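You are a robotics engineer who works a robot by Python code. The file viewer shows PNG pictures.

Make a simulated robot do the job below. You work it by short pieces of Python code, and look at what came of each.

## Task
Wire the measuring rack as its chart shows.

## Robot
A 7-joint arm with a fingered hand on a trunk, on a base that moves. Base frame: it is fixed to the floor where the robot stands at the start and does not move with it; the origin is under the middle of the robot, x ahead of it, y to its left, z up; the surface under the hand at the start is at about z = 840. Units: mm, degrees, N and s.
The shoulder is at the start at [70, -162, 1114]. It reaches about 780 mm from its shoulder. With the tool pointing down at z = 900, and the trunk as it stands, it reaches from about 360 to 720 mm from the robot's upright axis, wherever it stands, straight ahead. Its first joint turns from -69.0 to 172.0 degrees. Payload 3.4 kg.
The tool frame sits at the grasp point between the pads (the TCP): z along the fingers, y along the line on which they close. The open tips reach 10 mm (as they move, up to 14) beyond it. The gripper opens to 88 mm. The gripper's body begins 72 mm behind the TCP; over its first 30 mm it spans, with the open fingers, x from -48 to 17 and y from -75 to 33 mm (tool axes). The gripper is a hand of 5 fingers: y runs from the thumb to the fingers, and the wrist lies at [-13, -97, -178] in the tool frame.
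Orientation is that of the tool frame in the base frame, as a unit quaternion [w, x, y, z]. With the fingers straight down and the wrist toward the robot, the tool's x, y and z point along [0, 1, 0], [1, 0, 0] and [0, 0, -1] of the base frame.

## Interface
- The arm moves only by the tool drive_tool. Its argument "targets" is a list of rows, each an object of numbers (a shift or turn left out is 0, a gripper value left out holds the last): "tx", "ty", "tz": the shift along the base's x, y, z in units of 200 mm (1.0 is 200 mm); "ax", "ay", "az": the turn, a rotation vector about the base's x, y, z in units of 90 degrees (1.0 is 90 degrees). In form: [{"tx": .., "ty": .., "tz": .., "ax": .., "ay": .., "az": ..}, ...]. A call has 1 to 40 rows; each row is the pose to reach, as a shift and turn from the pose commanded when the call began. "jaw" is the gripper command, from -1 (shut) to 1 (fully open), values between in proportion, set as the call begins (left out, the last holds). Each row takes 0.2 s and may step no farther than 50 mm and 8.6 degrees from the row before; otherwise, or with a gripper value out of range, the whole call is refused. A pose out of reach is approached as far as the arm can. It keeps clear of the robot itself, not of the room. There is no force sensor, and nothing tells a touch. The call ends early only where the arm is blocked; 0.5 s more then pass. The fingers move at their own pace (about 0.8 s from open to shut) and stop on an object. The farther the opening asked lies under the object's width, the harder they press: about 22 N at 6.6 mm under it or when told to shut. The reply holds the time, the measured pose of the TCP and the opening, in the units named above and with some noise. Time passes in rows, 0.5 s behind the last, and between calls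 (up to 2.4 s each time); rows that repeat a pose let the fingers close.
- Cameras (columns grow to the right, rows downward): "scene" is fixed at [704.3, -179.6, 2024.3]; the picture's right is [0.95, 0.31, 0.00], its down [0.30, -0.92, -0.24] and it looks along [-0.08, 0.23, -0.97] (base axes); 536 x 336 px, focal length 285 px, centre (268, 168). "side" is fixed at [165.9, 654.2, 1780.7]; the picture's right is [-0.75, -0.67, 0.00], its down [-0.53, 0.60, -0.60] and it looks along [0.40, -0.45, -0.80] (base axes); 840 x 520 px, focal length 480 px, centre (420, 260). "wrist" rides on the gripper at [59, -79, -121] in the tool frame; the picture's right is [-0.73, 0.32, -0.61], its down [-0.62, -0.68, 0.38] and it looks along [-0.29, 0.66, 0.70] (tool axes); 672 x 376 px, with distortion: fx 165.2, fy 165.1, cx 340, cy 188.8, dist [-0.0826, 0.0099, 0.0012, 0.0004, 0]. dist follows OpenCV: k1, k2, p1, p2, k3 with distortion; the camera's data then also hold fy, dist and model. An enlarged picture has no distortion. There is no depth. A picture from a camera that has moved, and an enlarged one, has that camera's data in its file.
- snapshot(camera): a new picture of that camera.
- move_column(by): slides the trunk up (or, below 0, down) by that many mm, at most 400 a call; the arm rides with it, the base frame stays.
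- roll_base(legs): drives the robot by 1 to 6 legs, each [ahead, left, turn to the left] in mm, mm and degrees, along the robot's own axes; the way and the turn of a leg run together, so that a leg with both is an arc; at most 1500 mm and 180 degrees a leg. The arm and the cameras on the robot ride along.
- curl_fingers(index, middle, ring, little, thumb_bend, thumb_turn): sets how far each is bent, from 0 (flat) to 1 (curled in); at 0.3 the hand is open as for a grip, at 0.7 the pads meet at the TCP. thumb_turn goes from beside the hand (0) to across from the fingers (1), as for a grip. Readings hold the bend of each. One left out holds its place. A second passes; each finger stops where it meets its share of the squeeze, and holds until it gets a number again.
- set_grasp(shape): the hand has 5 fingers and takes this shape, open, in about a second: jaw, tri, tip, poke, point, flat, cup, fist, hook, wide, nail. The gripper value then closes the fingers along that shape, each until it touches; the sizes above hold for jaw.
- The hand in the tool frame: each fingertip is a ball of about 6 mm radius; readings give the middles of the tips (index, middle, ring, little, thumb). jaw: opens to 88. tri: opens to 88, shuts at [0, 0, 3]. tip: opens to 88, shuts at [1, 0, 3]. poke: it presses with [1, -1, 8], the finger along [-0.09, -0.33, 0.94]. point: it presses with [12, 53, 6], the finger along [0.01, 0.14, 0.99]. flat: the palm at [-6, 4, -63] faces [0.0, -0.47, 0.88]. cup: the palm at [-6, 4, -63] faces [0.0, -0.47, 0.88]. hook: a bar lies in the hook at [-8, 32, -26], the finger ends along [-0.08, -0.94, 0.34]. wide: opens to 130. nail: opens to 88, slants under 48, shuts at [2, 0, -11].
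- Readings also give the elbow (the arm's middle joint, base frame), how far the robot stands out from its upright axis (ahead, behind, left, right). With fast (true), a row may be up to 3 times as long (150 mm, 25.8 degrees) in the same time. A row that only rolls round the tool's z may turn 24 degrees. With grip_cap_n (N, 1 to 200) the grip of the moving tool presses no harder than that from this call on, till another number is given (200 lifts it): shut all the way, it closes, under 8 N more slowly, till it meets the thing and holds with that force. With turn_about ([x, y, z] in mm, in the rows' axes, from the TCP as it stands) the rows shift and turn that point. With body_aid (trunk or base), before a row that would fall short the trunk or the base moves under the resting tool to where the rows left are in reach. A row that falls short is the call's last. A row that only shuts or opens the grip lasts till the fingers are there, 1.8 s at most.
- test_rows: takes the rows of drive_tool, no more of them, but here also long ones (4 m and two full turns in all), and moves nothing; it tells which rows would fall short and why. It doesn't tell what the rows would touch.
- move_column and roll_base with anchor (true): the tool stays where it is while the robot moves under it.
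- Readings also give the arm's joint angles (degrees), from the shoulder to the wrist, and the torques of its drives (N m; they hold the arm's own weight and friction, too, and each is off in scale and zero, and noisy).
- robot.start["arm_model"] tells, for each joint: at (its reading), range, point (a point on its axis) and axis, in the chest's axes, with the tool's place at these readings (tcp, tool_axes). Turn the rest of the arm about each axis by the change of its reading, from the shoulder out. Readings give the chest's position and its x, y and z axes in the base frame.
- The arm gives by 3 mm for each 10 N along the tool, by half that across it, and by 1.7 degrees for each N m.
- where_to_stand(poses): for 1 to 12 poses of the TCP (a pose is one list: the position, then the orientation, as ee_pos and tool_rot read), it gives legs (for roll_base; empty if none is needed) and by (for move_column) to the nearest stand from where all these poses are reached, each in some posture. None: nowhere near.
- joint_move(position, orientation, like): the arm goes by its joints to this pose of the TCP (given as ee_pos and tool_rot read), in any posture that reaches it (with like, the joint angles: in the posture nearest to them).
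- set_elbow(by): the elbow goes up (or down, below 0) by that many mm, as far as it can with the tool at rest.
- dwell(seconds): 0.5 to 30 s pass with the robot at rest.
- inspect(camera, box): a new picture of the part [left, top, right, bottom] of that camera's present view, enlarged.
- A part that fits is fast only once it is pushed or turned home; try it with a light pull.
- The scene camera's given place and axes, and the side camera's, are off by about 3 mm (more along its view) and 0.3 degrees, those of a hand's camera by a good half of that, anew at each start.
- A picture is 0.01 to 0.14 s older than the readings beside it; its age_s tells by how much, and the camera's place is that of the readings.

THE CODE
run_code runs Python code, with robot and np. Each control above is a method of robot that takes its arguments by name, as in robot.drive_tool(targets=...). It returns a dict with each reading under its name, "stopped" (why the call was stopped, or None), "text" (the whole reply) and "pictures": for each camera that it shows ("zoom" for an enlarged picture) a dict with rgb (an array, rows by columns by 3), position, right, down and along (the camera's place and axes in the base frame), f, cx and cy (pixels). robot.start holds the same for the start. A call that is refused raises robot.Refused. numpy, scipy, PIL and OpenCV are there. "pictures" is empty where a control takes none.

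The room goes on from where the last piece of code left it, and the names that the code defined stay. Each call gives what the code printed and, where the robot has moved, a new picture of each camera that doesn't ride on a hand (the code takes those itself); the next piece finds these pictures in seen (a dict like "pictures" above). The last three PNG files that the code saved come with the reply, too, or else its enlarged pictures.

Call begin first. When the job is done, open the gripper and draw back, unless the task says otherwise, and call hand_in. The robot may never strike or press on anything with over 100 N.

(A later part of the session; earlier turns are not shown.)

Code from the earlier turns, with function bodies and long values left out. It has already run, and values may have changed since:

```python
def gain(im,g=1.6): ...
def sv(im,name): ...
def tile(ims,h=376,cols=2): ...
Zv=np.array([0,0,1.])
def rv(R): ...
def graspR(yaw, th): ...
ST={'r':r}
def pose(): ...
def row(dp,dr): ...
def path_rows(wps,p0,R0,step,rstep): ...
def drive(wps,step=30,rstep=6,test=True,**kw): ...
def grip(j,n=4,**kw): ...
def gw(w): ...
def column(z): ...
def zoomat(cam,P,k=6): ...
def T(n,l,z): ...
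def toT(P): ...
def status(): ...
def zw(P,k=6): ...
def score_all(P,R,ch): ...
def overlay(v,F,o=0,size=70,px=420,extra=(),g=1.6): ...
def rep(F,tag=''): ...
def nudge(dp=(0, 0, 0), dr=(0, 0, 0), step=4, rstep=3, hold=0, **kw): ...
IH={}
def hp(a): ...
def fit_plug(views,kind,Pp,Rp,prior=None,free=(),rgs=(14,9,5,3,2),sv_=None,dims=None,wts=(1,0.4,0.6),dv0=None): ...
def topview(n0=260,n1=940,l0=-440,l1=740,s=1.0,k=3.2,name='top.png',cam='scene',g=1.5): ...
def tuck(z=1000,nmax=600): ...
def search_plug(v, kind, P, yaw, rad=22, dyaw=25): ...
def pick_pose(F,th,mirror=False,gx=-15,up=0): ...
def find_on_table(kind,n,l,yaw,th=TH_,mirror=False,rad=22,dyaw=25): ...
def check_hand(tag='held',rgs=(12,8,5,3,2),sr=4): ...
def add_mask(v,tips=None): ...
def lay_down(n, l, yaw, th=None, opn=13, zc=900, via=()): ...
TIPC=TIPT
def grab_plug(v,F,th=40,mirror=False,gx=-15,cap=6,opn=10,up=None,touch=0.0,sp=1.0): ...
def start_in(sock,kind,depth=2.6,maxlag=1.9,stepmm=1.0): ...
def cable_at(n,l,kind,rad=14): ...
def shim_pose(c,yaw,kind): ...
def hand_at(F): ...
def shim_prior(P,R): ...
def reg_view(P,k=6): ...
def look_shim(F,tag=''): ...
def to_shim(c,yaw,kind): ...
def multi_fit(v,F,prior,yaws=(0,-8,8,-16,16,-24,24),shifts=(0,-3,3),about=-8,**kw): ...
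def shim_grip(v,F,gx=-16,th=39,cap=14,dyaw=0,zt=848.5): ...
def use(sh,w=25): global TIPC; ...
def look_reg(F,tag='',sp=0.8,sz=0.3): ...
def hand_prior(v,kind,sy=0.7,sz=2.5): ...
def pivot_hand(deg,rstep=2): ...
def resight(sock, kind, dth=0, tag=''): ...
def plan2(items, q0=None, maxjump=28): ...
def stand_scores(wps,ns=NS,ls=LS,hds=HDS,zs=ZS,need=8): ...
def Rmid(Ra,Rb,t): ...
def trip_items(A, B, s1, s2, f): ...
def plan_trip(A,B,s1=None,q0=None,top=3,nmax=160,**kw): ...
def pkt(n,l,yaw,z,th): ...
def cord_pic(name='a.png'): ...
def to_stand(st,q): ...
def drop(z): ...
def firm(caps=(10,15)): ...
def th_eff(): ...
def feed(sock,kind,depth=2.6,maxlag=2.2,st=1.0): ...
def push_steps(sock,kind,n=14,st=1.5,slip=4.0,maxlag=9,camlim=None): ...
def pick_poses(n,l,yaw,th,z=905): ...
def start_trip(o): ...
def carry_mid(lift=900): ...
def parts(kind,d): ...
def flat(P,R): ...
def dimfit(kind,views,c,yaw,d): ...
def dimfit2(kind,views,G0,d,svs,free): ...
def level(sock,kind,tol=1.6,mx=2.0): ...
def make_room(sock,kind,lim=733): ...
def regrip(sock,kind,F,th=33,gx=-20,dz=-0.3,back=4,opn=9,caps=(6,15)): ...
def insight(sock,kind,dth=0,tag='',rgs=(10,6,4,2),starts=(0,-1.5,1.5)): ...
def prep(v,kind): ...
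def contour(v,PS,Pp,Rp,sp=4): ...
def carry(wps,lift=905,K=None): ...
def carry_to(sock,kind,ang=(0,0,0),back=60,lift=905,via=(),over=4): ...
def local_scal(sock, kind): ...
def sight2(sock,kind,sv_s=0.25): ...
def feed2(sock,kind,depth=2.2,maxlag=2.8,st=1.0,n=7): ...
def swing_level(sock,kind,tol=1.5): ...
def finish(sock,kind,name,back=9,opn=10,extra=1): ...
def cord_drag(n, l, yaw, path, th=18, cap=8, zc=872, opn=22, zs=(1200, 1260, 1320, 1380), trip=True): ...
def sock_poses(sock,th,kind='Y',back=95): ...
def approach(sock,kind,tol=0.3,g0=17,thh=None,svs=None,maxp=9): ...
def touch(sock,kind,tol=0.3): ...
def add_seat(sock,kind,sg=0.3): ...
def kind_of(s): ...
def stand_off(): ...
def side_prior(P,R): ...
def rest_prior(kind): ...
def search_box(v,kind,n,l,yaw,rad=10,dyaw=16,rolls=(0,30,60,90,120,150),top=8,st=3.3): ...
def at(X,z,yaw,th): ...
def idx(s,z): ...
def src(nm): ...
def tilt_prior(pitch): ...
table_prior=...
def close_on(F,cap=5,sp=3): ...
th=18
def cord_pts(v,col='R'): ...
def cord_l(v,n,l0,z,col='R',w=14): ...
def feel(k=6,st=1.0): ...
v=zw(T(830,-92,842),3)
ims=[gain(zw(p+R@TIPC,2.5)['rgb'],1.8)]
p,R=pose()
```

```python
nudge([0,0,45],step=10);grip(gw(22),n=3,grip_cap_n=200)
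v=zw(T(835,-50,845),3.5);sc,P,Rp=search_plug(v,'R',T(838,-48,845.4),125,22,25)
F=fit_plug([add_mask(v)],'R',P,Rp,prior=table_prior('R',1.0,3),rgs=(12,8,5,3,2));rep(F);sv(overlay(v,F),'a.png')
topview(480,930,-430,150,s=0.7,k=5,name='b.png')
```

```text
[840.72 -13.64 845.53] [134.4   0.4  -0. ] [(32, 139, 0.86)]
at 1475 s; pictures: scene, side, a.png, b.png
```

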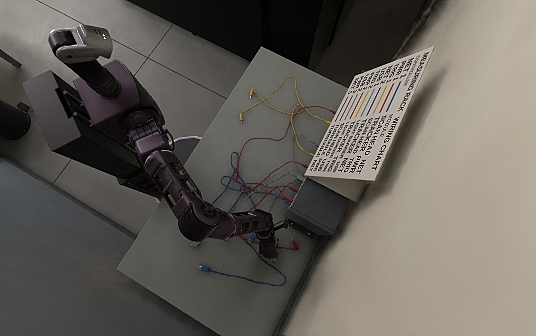

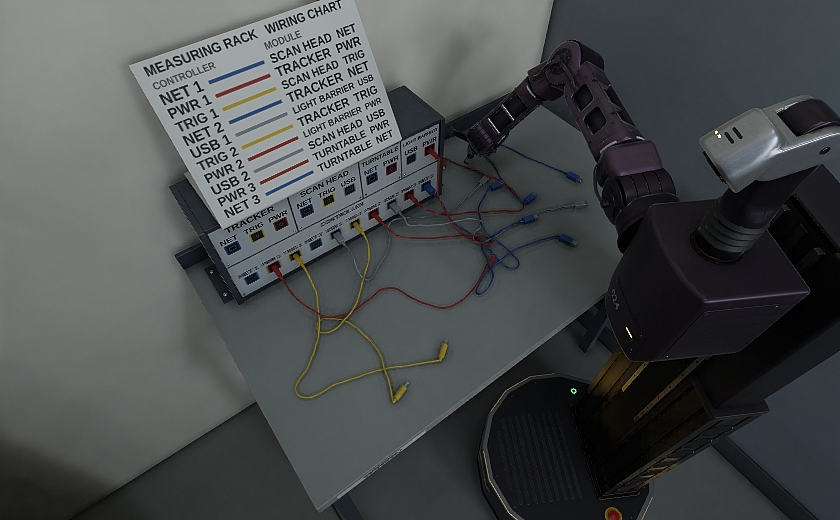

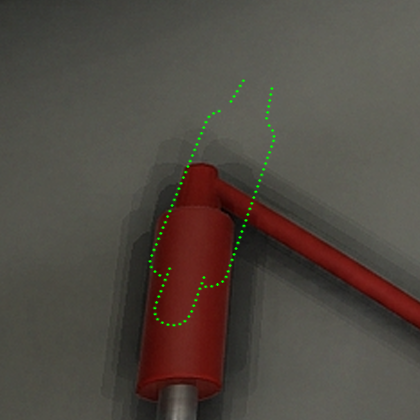

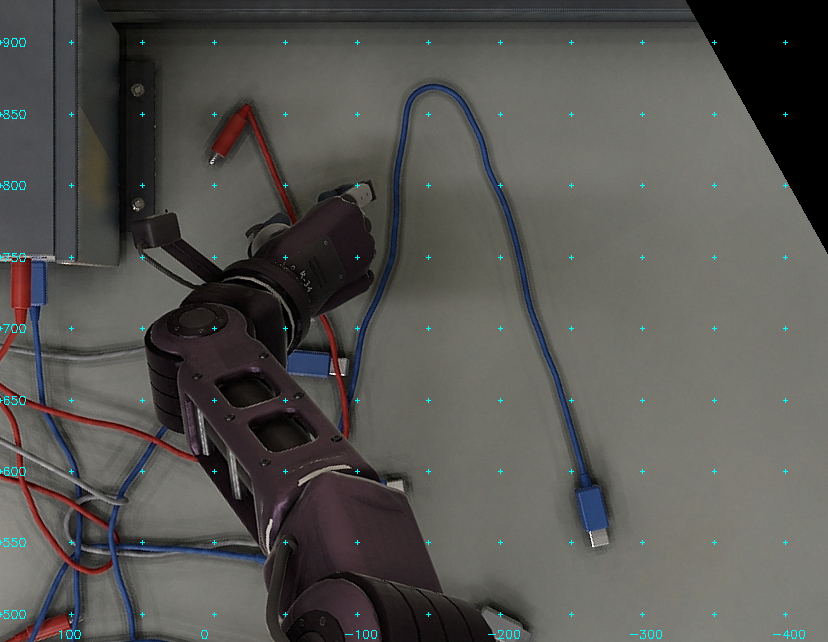

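```python
v=zw(T(838,-10,845),3.5);sc,P,Rp=search_plug(v,'R',T(838,-10,845.4),143,15,20)
F=fit_plug([add_mask(v)],'R',P,Rp,prior=table_prior('R',1.0,3),rgs=(12,8,5,3,2));rep(F);sv(overlay(v,F),'a.png')
c=toT(F['P']-F['R'][:,0]*16);print(c)
for hy,t_ in ((140,20),(130,20),(120,15)):
    A=[pkt(720,-60,hy,985,t_),pkt(c[0],c[1],hy,900,t_),pkt(c[0],c[1],hy,847,t_),pkt(c[0],c[1],hy,890,t_)]
    B=[pkt(810,-120,80,900,t_),pkt(780,-220,30,900,t_),pkt(750,-300,-10,890,t_),pkt(750,-300,-10,847,t_)]
    print(hy,t_);o=plan_trip(A,B,nmax=50,zs=(1200,1260,1320,1380),top=2)
```

```text
[823.75  -3.11 844.32] [146.8   0.3  -0.3] [(134, 147, 0.14)]
[837.14614304 -11.85744527 844.25107617]
140 20
no trip 0 52
130 20
no trip 0 52
120 15
22.8 [  95    0   60 1200] [  95    0   60 1200] via [824. -65. 884.] [41, 120, -86, 97, -19, 18, 142] [60, 97, -123, 64, 79, -52, 150]
23.3 [  95    0   60 1200] [  95   60   60 1200] via [824. -95. 884.] [41, 120, -86, 97, -19, 18, 142] [2, 92, -87, 52, 107, -36, 135]
at 1475 s; pictures: a.png
```

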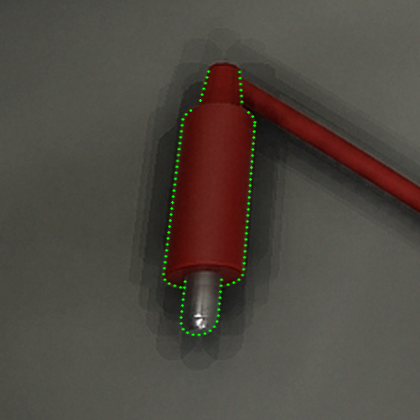

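```python
PP0=pick_pose
def skew_pose(hy):
    def pp(F,th,mirror=False,gx=-15,up=0):
        R=graspR(hy,th);c=F['P']+F['R'][:,0]*gx+Zv*up;return c-R@TIPC,R
    return pp
use('nail',24);start_trip(o)
drive([pkt(c[0]-8,c[1]-25,120,930,15),pkt(c[0]-8,c[1]-25,120,885,15)],step=20)
v=add_mask(zw(F['P']-F['R'][:,0]*10,4.5));F=fit_plug([v],'R',F['P'],F['R'],prior=table_prior('R',1.0,3),rgs=(16,12,8,5,3,2));rep(F)
w=robot.snapshot(camera='wrist')['pictures']['wrist']
sv(tile([overlay(v,F),gain(w['rgb'],1.6)]),'a.png');status()
```

```text
trip [  95    0   60 1200] [  95    0   60 1200] 23
t 1492.2 tcp [721.7 -60.6 973.6] grip 22.9 q [38, 120, -85, 96, -12, 17, 136] base [96. -1. 60.] chest 1203 elbow [ 474. -230. 1306.]
 [823.8   -0.84 844.28] [146.7  -0.3  -0.3] [(124, 134, 0.17)]
t 1494.7 tcp [829.5 -34.1 873.1] grip 22.9 q [30, 89, -75, 50, -11, 32, 130] base [96. -1. 60.] chest 1202 elbow [ 548. -153. 1178.]
at 1495 s; pictures: scene, side, a.png
```

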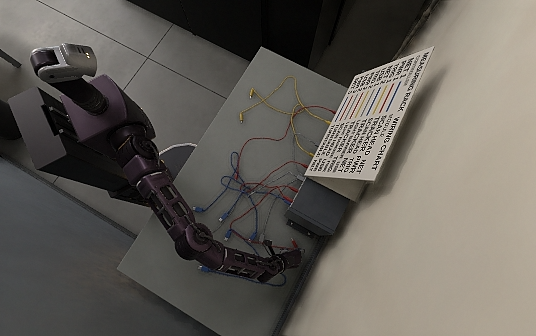

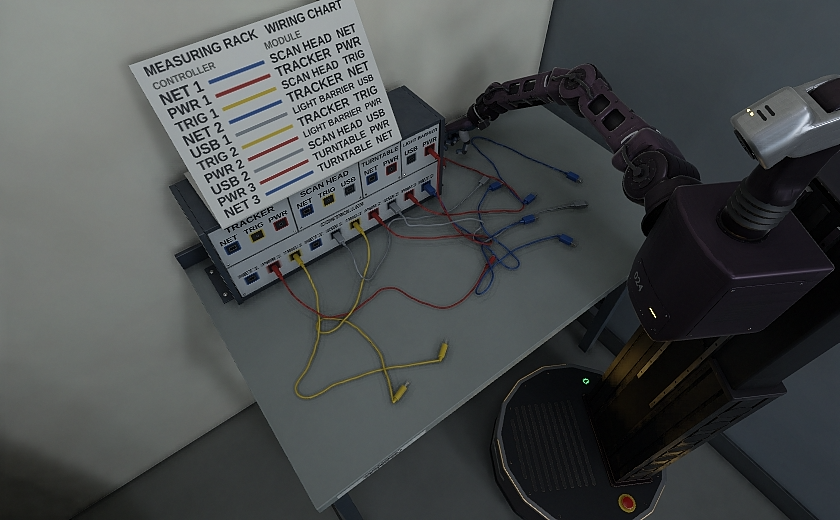

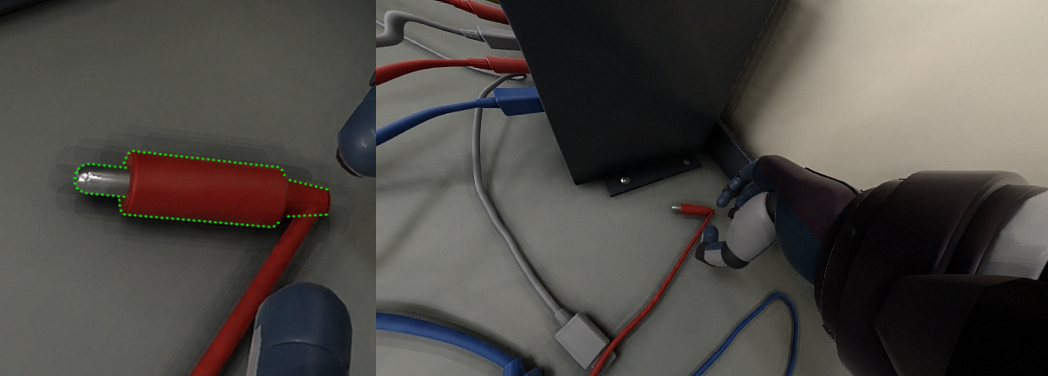

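```python
def reach_ok(wps):
    p0,R0=pose();L=path_rows(wps,p0,R0,20,6)
    return robot.test_rows(targets=[row(x-p0,rv(y@R0.T)) for x,y in L][:40])['text'].startswith('every row is in reach')
for hy in (134,130,125,120):
    G,GR=skew_pose(hy)(F,15,False,-15,1.3)
    if reach_ok([(G+Zv*25,GR),(G,GR)]): break
print(hy)
pick_pose=skew_pose(hy)
try: ims=grab_plug(v,F,th=15,gx=-15,cap=5,opn=9,up=1.3,sp=3)
finally: pick_pose=PP0
sv(tile(ims),'a.png');status()
```

```text
130
over axis from tips [15.9  1.5 -3.2] plug [822.9  -2.5 845.2] [146.7   0.2  -0.2] dyaw 17.1 w 20.7 [(82, 131, 0.11)]
at axis from tips [15.2  0.3 -1.5] plug [822.1  -3.1 845.6] [147.1   0.6  -0.3] dyaw 16.9 w 20.7 [(85, 130, 0.11)]
shut axis from tips [15.4  0.6 -0.9] plug [822.6  -2.1 845.6] [141.3  -0.3  -0.1] dyaw 11.1 w 8.6 [(57, 133, 0.13)]
held axis from tips [15.5  0.7 -0.7] plug [822.9  -2.7 857.3] [141.3  -0.4  -0.1] dyaw 11.1 w 8.5 [(58, 132, 0.11)]
t 1502.1 tcp [833.8  -8.8 846.5] grip 8.5 q [35, 77, -72, 31, -19, 46, 123] base [96. -1. 60.] chest 1199 elbow [ 556. -110. 1128.]
at 1502 s; pictures: scene, side, a.png
```

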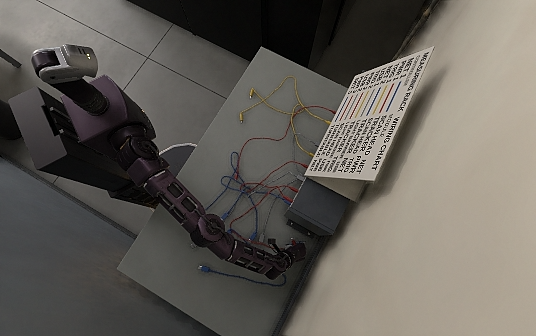

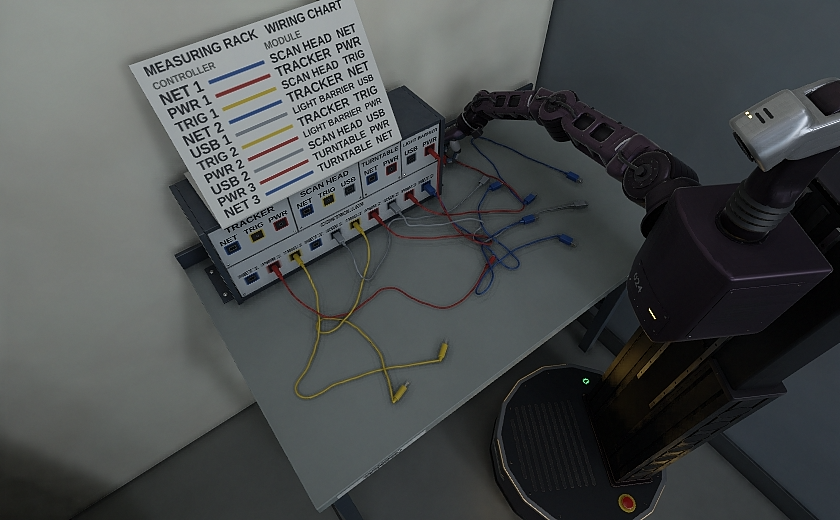

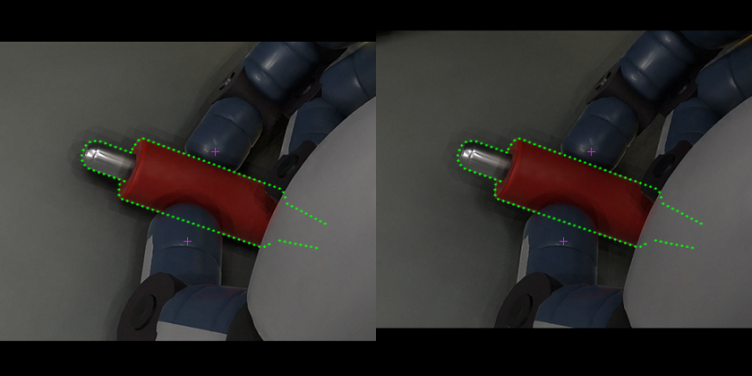

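```python
firm((9,))
p,R=pose();nudge([0,0,45],step=10)
W=[pkt(815,-90,100,905,15),pkt(800,-190,55,905,15),pkt(790,-260,15,900,15),pkt(785,-312,-20,895,15)]
print(reach_ok(W))
drive(W,step=14,rstep=4);IH['a2'],IH['B2']=IH['a'],IH['B'];v,F=check_hand('carried',sr=8);sv(overlay(v,F),'a.png');status()
```

```text
cap9 axis from tips [15.7  0.3 -1. ] plug [823.4  -2.1 857.3] [140.3   0.4  -0. ] dyaw 10.2 w 7.3 [(62, 132, 0.14)]
True
carried axis from tips [15.5  0.7 -1.6] plug [ 800.8 -312.4  893.5] [-10.8  -1.6  -0.3] dyaw 9.0 w 6.2 [(54, 134, 0.12)]
t 1514.2 tcp [ 786.7 -312.5  883.7] grip 6.2 q [2, 94, -65, 48, 97, -60, 138] base [96. -1. 60.] chest 1196 elbow [ 542. -166. 1196.]
at 1514 s; pictures: scene, side, a.png
```

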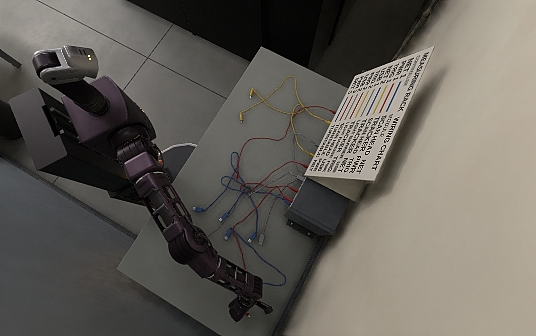

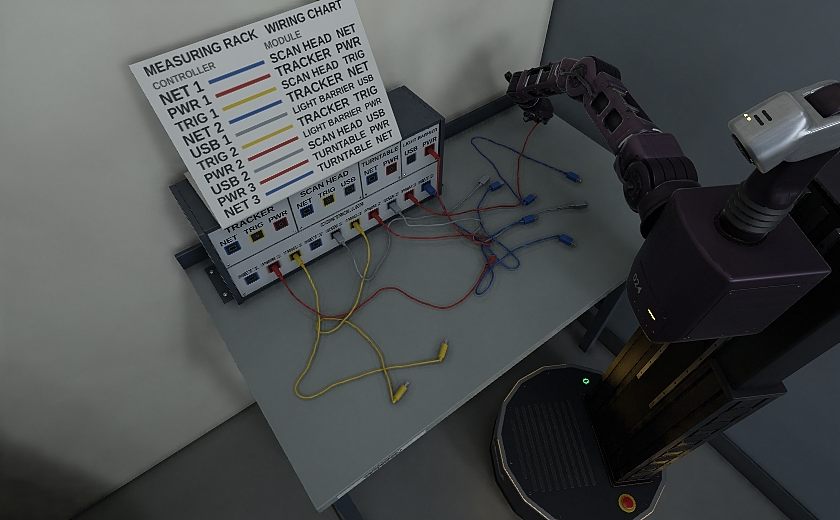

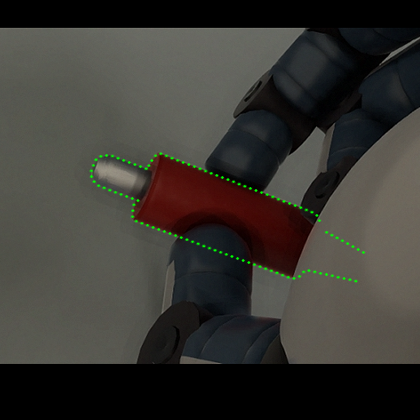

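```python
lay_down(780,-312,-20,th=15,opn=10,zc=880);nudge([0,0,50],step=15)
a=zoomat('side',T(640,-130,843),6);sv(gain(a['rgb'],1.8),'a.png')
tuck(1000,700);stand_off();topview(380,930,-430,250,s=0.7,k=5,name='b.png')
```

```text
at 1530 s; pictures: scene, side, a.png, b.png
```

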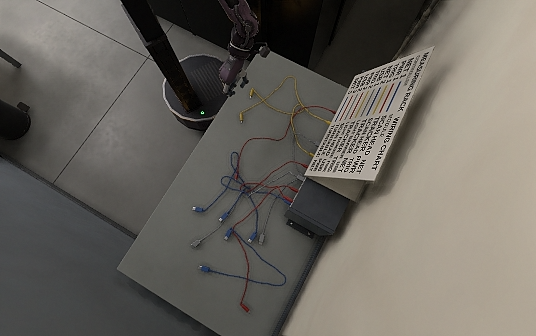

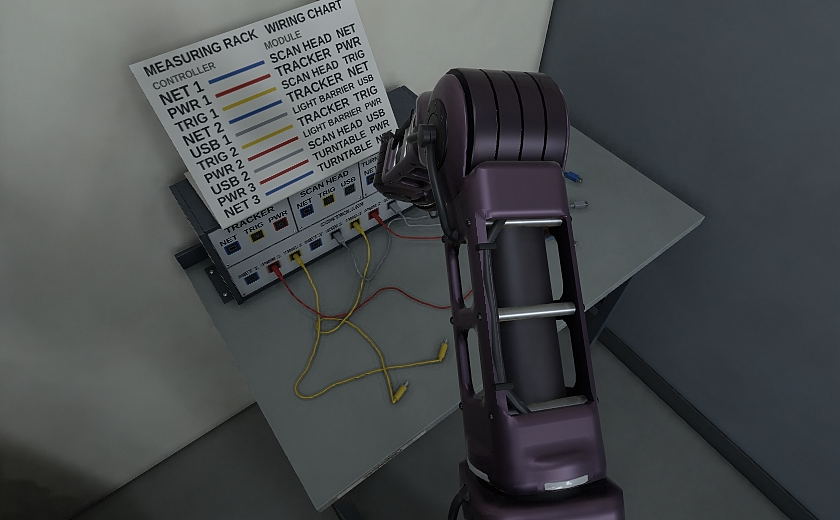

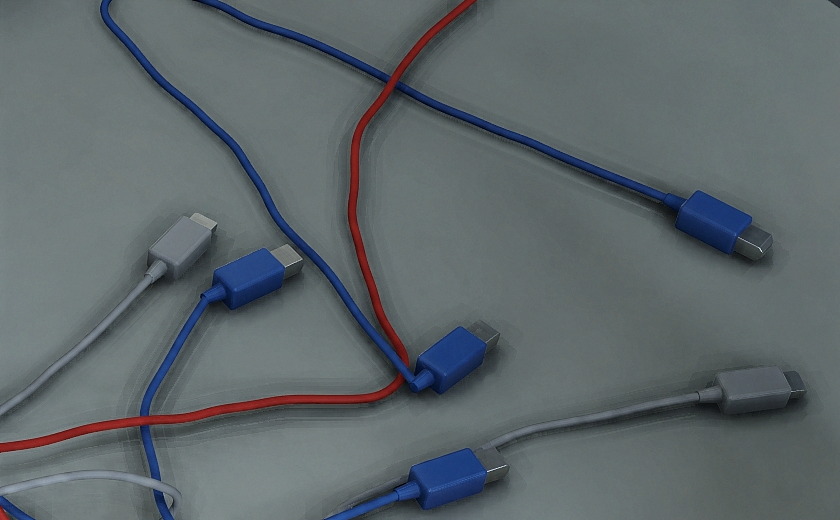

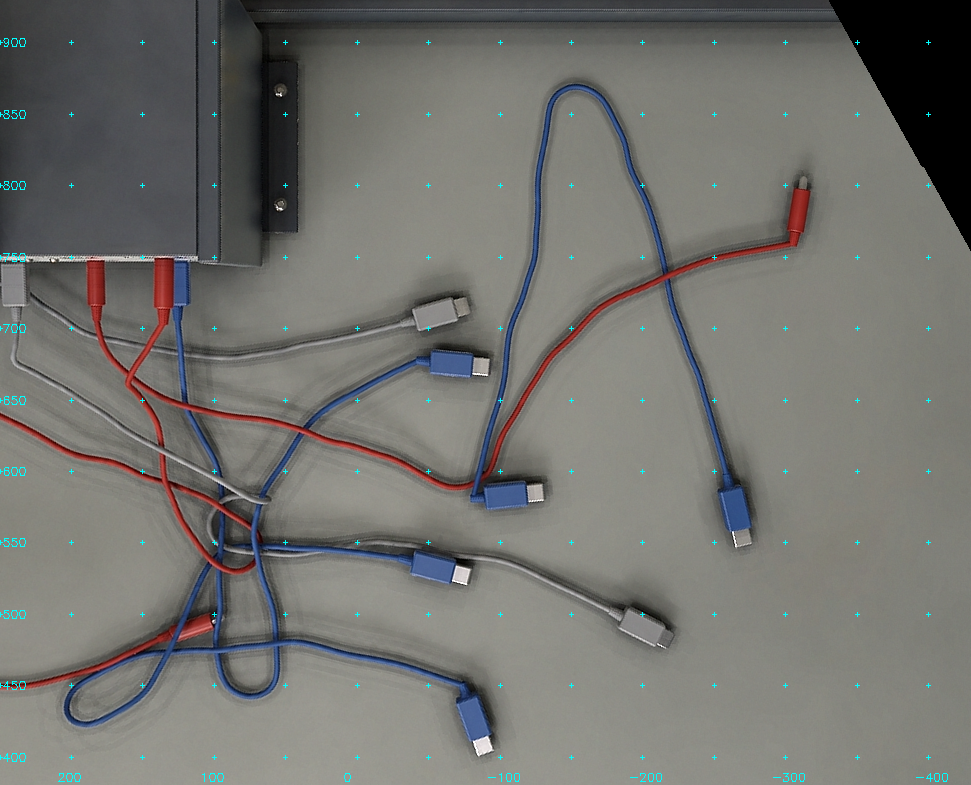

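```python
th=18
A=pick_poses(584,-106,-88,th);B=[pkt(660,-150,-60,915,th),pkt(740,-172,-20,905,th),pkt(778,-168,-5,890,th),pkt(778,-168,-5,847,th)]
o=plan_trip(A,B,nmax=70,zs=(1200,1260,1320,1380),top=3)
use('nail',27);start_trip([x for x in o if x[2]==x[3]] or o)
v,F=find_on_table('B',584,-103,-88,th=th,rad=14);sv(tile([overlay(v,F),gain(zw(F['P'],2.2)['rgb'],1.8)]),'a.png')
```

```text
23.7 [  95  120   75 1260] [  95   60   75 1260] via [ 622. -100.  899.] [-28, 110, -91, 83, 0, 57, -19] [-29, 83, -61, 48, -76, 33, -32]
20.3 [  95   60   75 1200] [  95   60   75 1200] via [ 622. -130.  899.] [-28, 124, -87, 94, -3, 61, -14] [-13, 95, -87, 62, -68, 27, -31]
21.9 [  95    0   75 1260] [  95   60   75 1260] via [ 622. -160.  899.] [-39, 121, -67, 94, -2, 56, -3] [-29, 83, -61, 48, -76, 33, -32]
trip [  95   60   75 1200] [  95   60   75 1200] 20
t 1545.2 tcp [ 590.1 -105.9  973.7] grip 26.9 q [-25, 124, -87, 94, -5, 61, -12] base [97. 61. 75.] chest 1201 elbow [ 551.   81. 1336.]
found 0.84 [ 583.99 -118.32  845.92] [-84.8  -0.3   1.1] [(189, 205, 0.15)]
at 1547 s; pictures: scene, side, a.png
```

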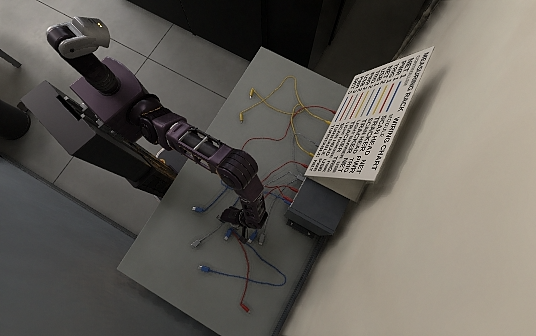

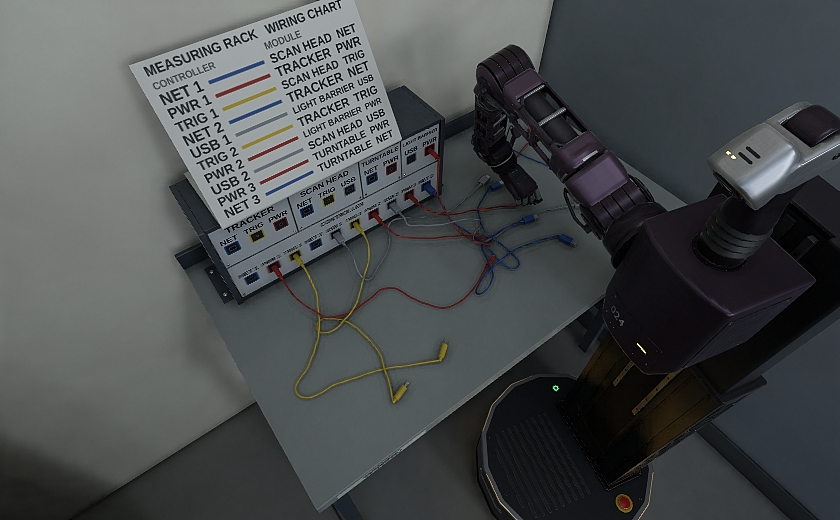

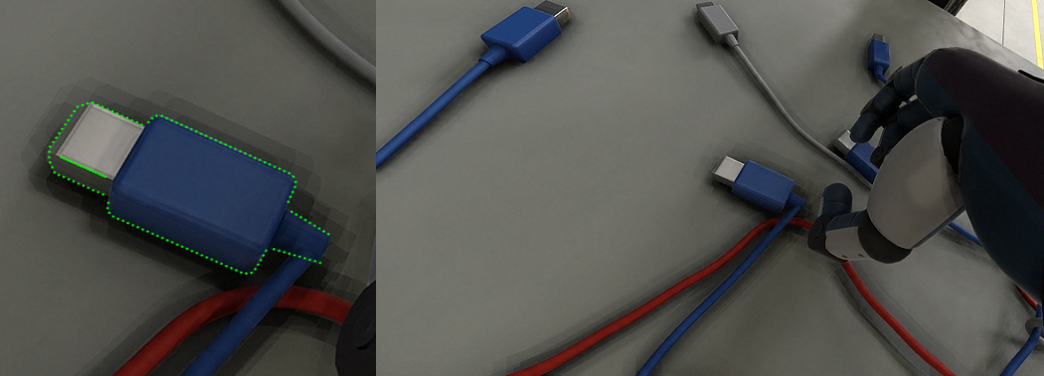

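```python
ims=grab_plug(v,F,th=18,gx=-13,cap=5,opn=7,up=0.5,sp=2);ims.append(firm((10,)));sv(tile(ims),'a.png')
nudge([0,0,50],step=10);p,R=pose();sv(gain(zoomat('side',p,6)['rgb'],1.8),'b.png')
```

```text
over axis from tips [13.  -0.3 -5.1] plug [ 584.7 -118.6  847. ] [-84.8  -0.6   0.9] dyaw -0.3 w 22.8 [(107, 189, 0.15)]
at axis from tips [12.5  1.  -2.5] plug [ 585.7 -119.7  845.9] [-85.1  -0.9   4.8] dyaw -0.1 w 22.8 [(102, 188, 0.13)]
shut axis from tips [13.   0.7 -0.8] plug [ 585.6 -118.4  845.7] [-85.3  -1.3   1. ] dyaw -0.2 w 11.4 [(94, 189, 0.16)]
held axis from tips [12.8  1.  -1.6] plug [ 585.2 -118.6  853.7] [-86.9  -1.7   2.7] dyaw -1.8 w 10.7 [(88, 188, 0.21)]
cap10 axis from tips [12.8  0.8 -1.7] plug [ 585.3 -118.7  853.7] [-86.5  -1.5   2.9] dyaw -1.4 w 10.7 [(93, 189, 0.22)]
at 1557 s; pictures: scene, side, a.png, b.png
```

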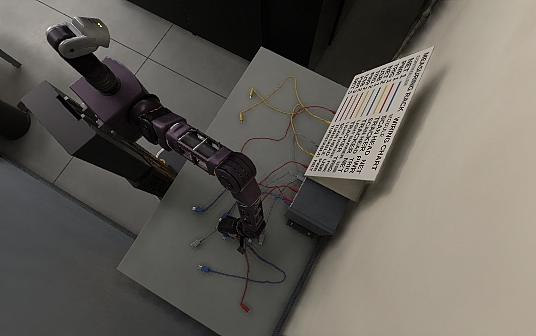

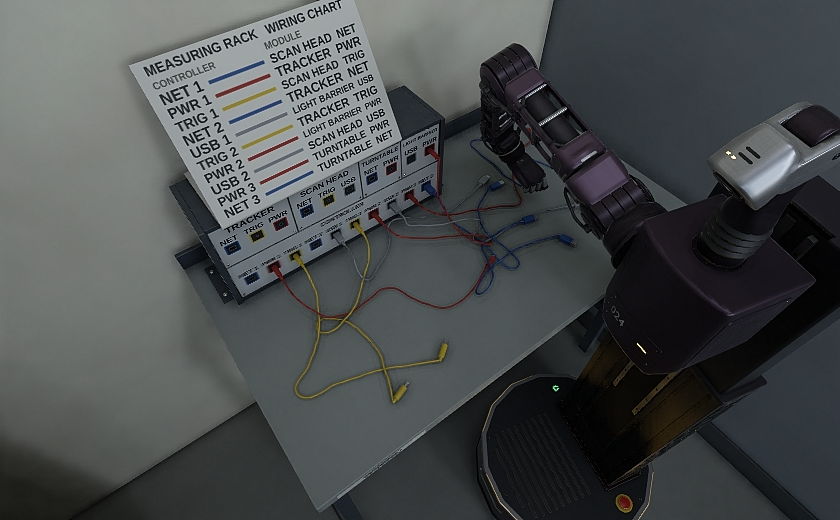

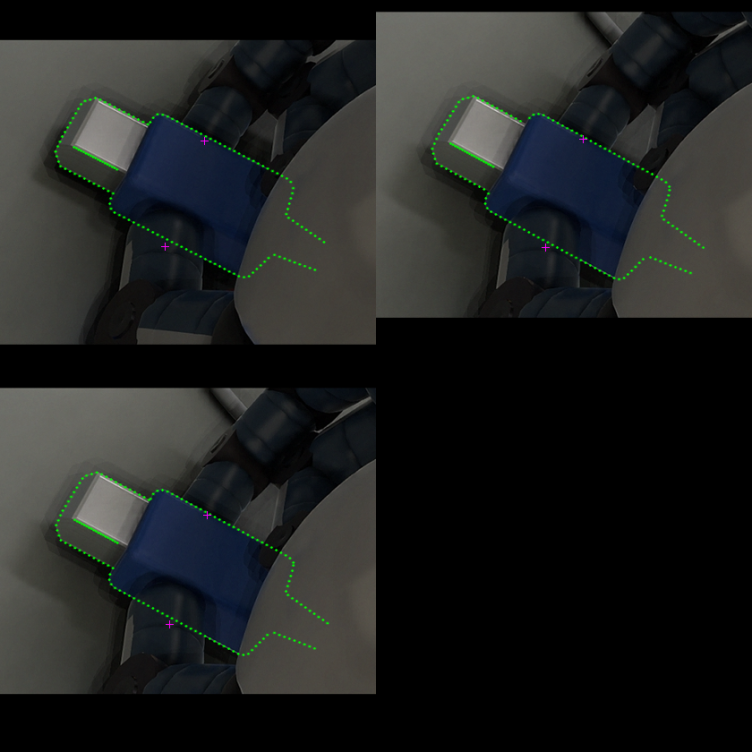

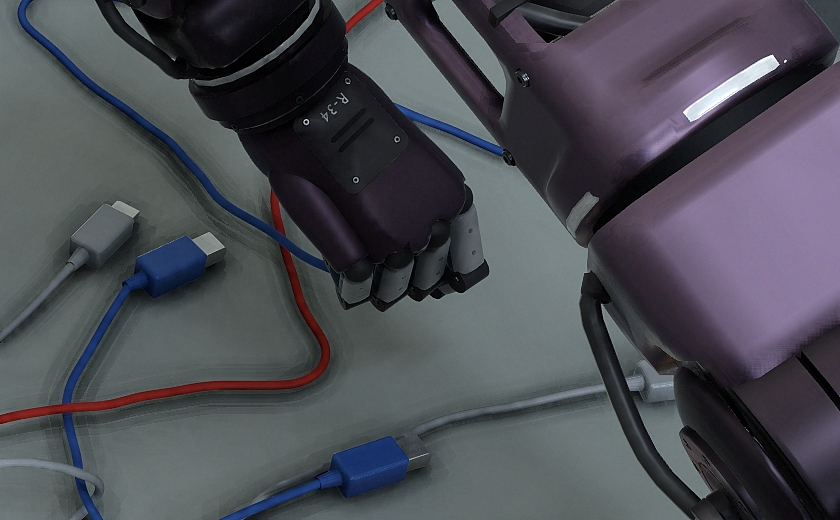

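```python
drive([pkt(660,-165,-60,905,th),pkt(735,-185,-25,895,th),pkt(782,-172,-5,880,th)],step=12,rstep=4)
IH['a2'],IH['B2']=IH['a'],IH['B'];v,F=check_hand('carried',sr=8)
p,R=pose();sv(np.vstack([gain(zoomat('side',T(740,-150,850),6)['rgb'],1.8)]),'b.png');sv(tile([overlay(v,F),gain(zw(T(740,-140,850),1.8)['rgb'],1.8)]),'a.png')
```

```text
carried axis from tips [12.5  1.1 -1.8] plug [ 796.  -172.   875.6] [-4.  -1.5  2.3] dyaw 1.0 w 10.0 [(84, 189, 0.11)]
at 1562 s; pictures: scene, side, b.png, a.png
```

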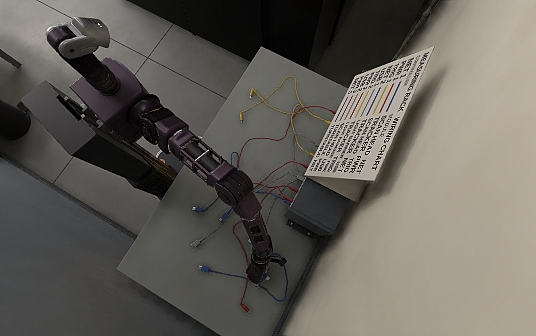

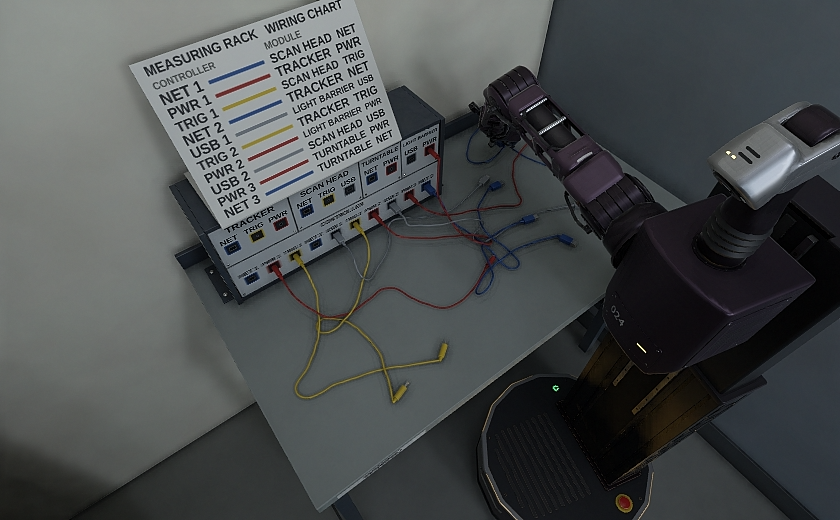

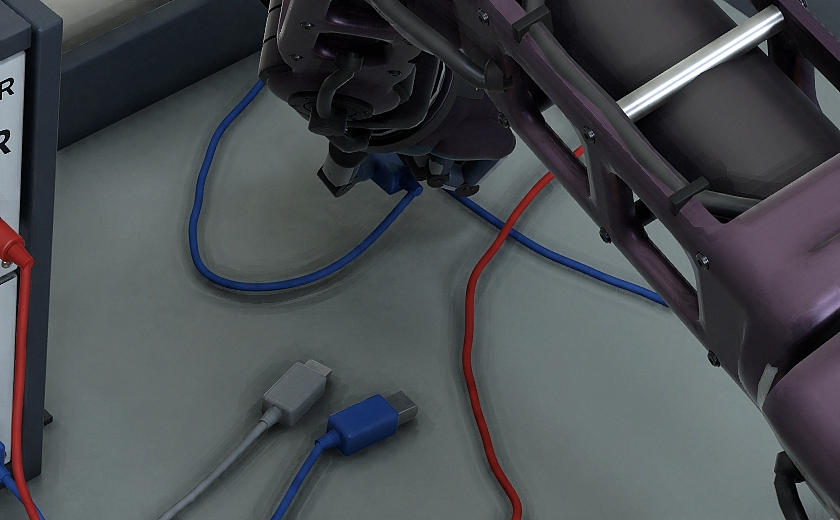

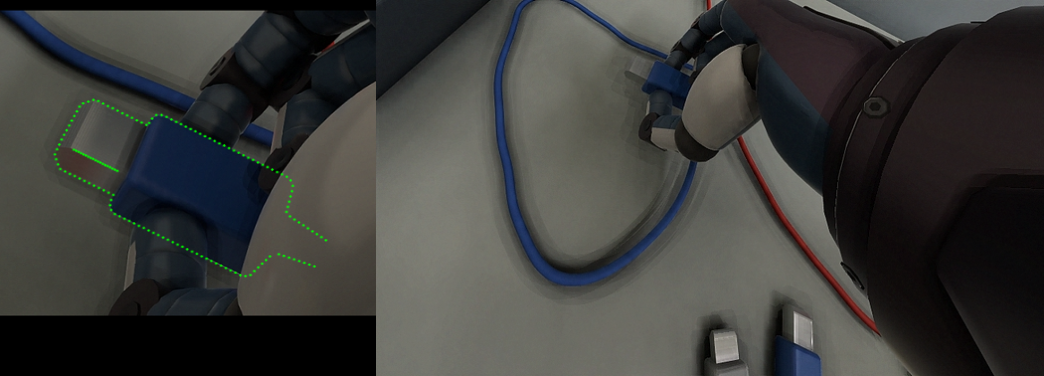

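```python
lay_down(782,-168,-5,th=18,opn=9,zc=870);nudge([0,0,40],step=15)
sv(gain(zw(T(790,-200,845),1.6)['rgb'],1.8),'a.png')
sock,kind='TT_PWR','R'
o=plan_trip(pick_poses(783,-310,-8,28),sock_poses(sock,27),nmax=100,zs=(1200,1260,1320,1380))
```

```text
28.0 [  95  -50   75 1200] [ -80  300   75 1200] via [ 787. -311.  895.] [-26, 114, -94, 78, -37, 11, -47] [-27, 108, -46, 47, -72, 52, -41]
29.1 [  95  -50   75 1260] [ -20  300   75 1260] via [ 779. -221.  952.] [-5, 106, -100, 73, -81, 20, -12] [-8, 108, -61, 72, -95, 50, -14]
27.9 [  95    0   75 1200] [ -80  300   75 1200] via [ 787. -311.  895.] [-27, 108, -103, 70, 17, 11, -97] [-27, 108, -46, 47, -72, 52, -41]
at 1569 s; pictures: scene, side, a.png
```

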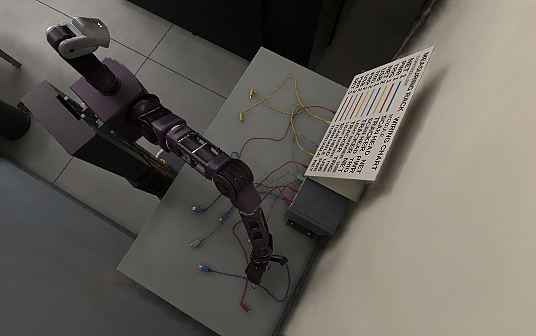

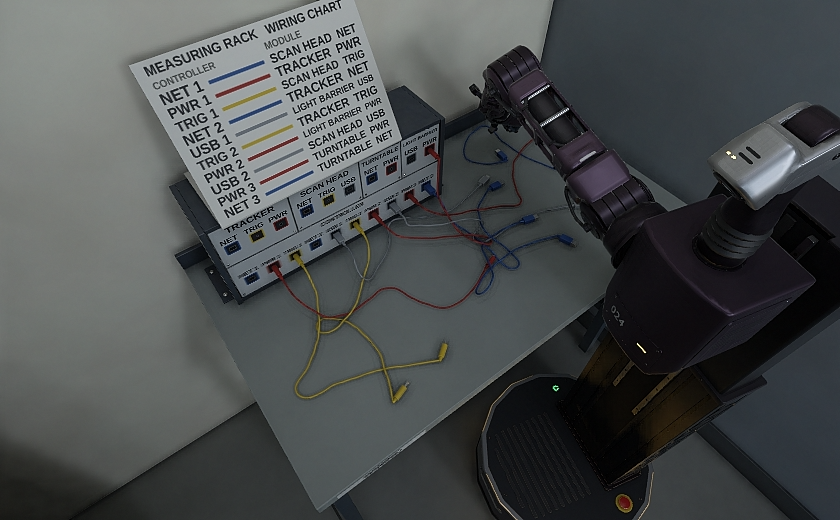

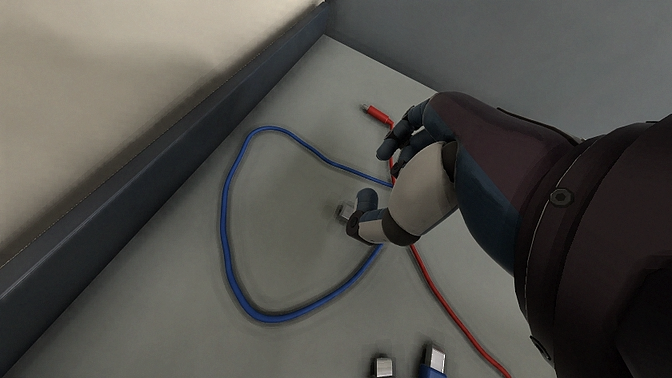

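```python
use('nail',22);start_trip(o)
v,F=find_on_table('R',783,-310,-8,th=29,rad=16)
ims=grab_plug(v,F,th=29,gx=-20,cap=5,opn=7,up=1.0);ims.append(firm((14,)));sv(tile(ims),'a.png');print(th_eff());status()
```

```text
trip [  95  -50   75 1200] [ -80  300   75 1200] 28
t 1580.0 tcp [ 786.4 -314.9  972.2] grip 22.7 q [-25, 114, -95, 78, -38, 12, -47] base [ 91. -51.  75.] chest 1199 elbow [ 558.  -59. 1292.]
found 0.85 [ 797.64 -312.74  843.64] [-9.7  0.  -0.5] [(127, 143, 0.18)]
over axis from tips [ 28.7   3.8 -30.4] plug [ 797.6 -313.2  845.8] [-9.6  0.1 -0.4] dyaw -0.4 w 19.5 [(81, 142, 0.11)]
at axis from tips [25.   0.1 -9.3] plug [ 797.3 -312.1  844.9] [-9.8 -0.2 -0.4] dyaw -0.5 w 19.5 [(107, 140, 0.17)]
shut axis from tips [22.2 -0.  -7.8] plug [ 796.8 -312.7  844.5] [-8.2 -0.2 -0.5] dyaw 0.6 w 6.5 [(93, 140, 0.16)]
held axis from tips [22.7  0.3 -7.5] plug [ 797.5 -312.8  854.5] [-8.3 -4.6 -0.3] dyaw 0.5 w 6.5 [(91, 138, 0.13)]
cap14 axis from tips [23.3 -0.3 -7.6] plug [ 798.5 -309.9  854.7] [ 0.6 -2.9  0.6] dyaw 9.3 w 4.8 [(93, 140, 0.17)]
33.211470774907234
t 1594.9 tcp [ 779.1 -310.5  852.8] grip 4.8 q [-45, 97, -66, 69, 88, -16, -170] base [ 91. -51.  75.] chest 1207 elbow [ 568.  -89. 1204.]
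at 1595 s; pictures: scene, side, a.png
```

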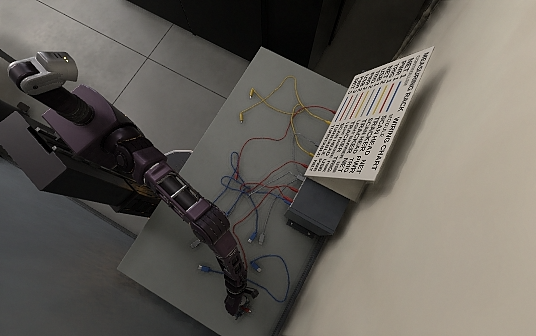

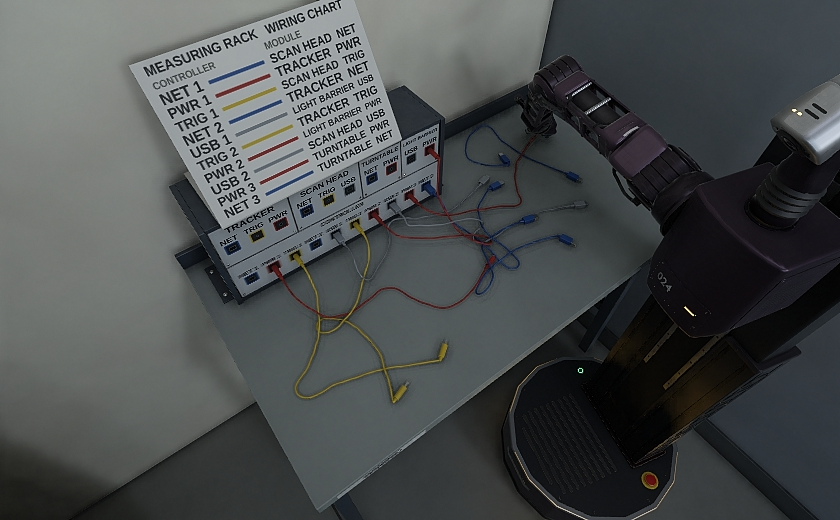

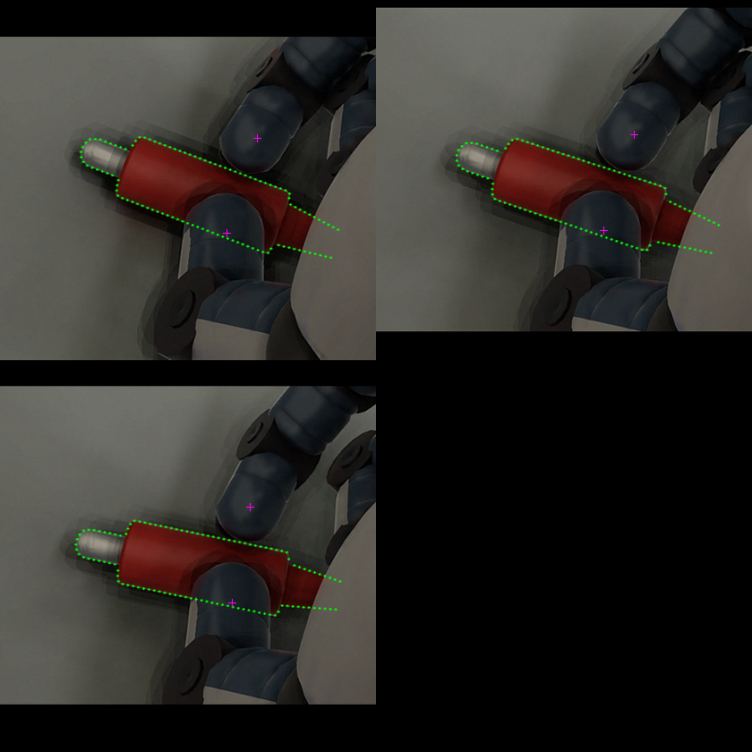

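```python
nudge([0,0,-9],step=2);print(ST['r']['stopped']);grip(gw(22),n=4,grip_cap_n=200);nudge([0,0,60],step=10);status()
src('plan2');src('score_all');src('trip_items')
```

```text
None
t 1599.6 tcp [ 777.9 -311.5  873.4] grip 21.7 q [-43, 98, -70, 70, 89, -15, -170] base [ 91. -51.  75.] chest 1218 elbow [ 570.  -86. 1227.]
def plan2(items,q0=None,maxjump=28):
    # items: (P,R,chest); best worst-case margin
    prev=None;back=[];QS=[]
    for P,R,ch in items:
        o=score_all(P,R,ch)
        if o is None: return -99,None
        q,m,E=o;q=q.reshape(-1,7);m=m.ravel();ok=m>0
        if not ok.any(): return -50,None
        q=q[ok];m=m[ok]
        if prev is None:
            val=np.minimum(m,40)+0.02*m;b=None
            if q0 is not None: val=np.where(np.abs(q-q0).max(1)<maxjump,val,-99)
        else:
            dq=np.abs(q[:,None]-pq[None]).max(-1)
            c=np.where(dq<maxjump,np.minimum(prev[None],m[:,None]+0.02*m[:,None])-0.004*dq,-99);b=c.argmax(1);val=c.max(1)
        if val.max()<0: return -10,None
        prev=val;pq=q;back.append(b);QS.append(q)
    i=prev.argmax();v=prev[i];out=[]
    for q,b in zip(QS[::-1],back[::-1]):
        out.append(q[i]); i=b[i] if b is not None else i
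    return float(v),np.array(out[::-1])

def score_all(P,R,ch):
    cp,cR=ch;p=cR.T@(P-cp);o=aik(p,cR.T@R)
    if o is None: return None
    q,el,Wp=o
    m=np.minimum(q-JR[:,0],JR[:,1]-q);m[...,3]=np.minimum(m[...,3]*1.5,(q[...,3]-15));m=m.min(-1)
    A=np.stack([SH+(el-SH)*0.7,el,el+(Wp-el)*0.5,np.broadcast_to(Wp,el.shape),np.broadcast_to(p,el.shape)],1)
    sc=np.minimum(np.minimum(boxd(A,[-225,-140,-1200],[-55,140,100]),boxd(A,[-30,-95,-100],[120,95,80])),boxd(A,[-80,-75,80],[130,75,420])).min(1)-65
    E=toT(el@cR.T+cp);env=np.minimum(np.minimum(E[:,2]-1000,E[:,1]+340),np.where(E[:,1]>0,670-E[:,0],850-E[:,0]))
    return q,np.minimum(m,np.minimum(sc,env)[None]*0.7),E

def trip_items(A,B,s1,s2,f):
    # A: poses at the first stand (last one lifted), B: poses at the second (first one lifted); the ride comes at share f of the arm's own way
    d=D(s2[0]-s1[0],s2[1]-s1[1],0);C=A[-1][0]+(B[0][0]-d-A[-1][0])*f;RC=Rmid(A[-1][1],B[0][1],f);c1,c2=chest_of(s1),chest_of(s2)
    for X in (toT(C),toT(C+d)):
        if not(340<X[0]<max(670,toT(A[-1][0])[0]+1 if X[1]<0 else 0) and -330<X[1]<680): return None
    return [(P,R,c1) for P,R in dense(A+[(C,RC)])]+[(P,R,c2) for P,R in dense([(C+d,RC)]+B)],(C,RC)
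at 1600 s; pictures: scene, side
```

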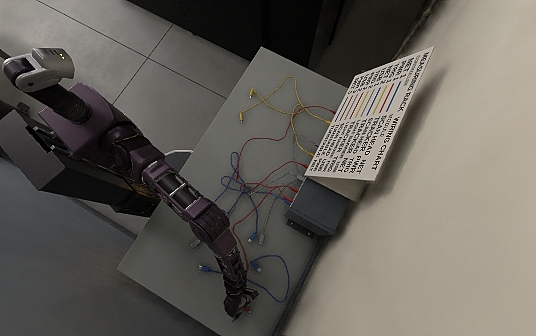

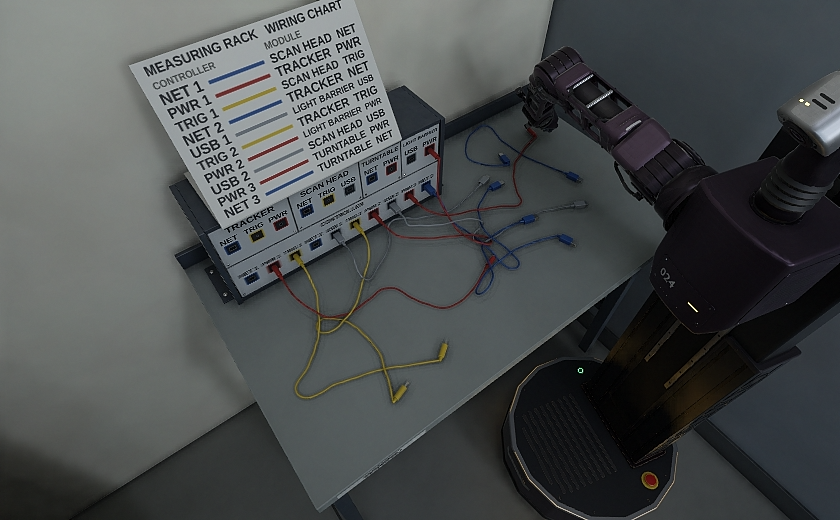

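```python
SA0=score_all
def score_all(P,R,ch):
    o=SA0(P,R,ch)
    if o is None: return None
    q,m,E=o;return q,np.minimum(m,np.abs(q[...,5])*1.1-2),E
column(1330);status()
o=plan_trip(pick_poses(779,-310,-3,29),sock_poses(sock,27),nmax=140,zs=(1140,1200,1260,1320,1380),top=5)
```

```text
t 1601.6 tcp [ 781.3 -310.3  984.4] grip 21.7 q [-43, 98, -70, 70, 89, -16, -170] base [ 91. -51.  75.] chest 1330 elbow [ 569.  -86. 1340.]
30.0 [  40    0   60 1140] [ -20  240   60 1140] via [ 783. -311.  895.] [91, 52, 94, 64, 83, 40, -132] [103, 17, 103, 73, 40, 42, -89]
30.0 [  40  -50   60 1140] [ -20  240   60 1140] via [ 783. -311.  895.] [91, 44, 94, 71, 81, 40, -129] [103, 17, 103, 73, 40, 42, -89]
29.8 [  95    0   60 1260] [ -20  240   60 1260] via [ 777. -166.  952.] [52, 41, 106, 77, 121, 48, -139] [74, 16, 93, 68, 75, 49, -93]
30.7 [  40    0   60 1140] [ -20  300   60 1140] via [ 783. -311.  895.] [91, 52, 94, 64, 83, 40, -132] [91, 21, 89, 76, 70, 49, -110]
29.3 [  40  -50   60 1200] [ -20  240   60 1200] via [ 783. -311.  895.] [76, 44, 100, 69, 92, 41, -127] [82, 16, 91, 72, 70, 50, -98]
at 1602 s; pictures: scene, side
```

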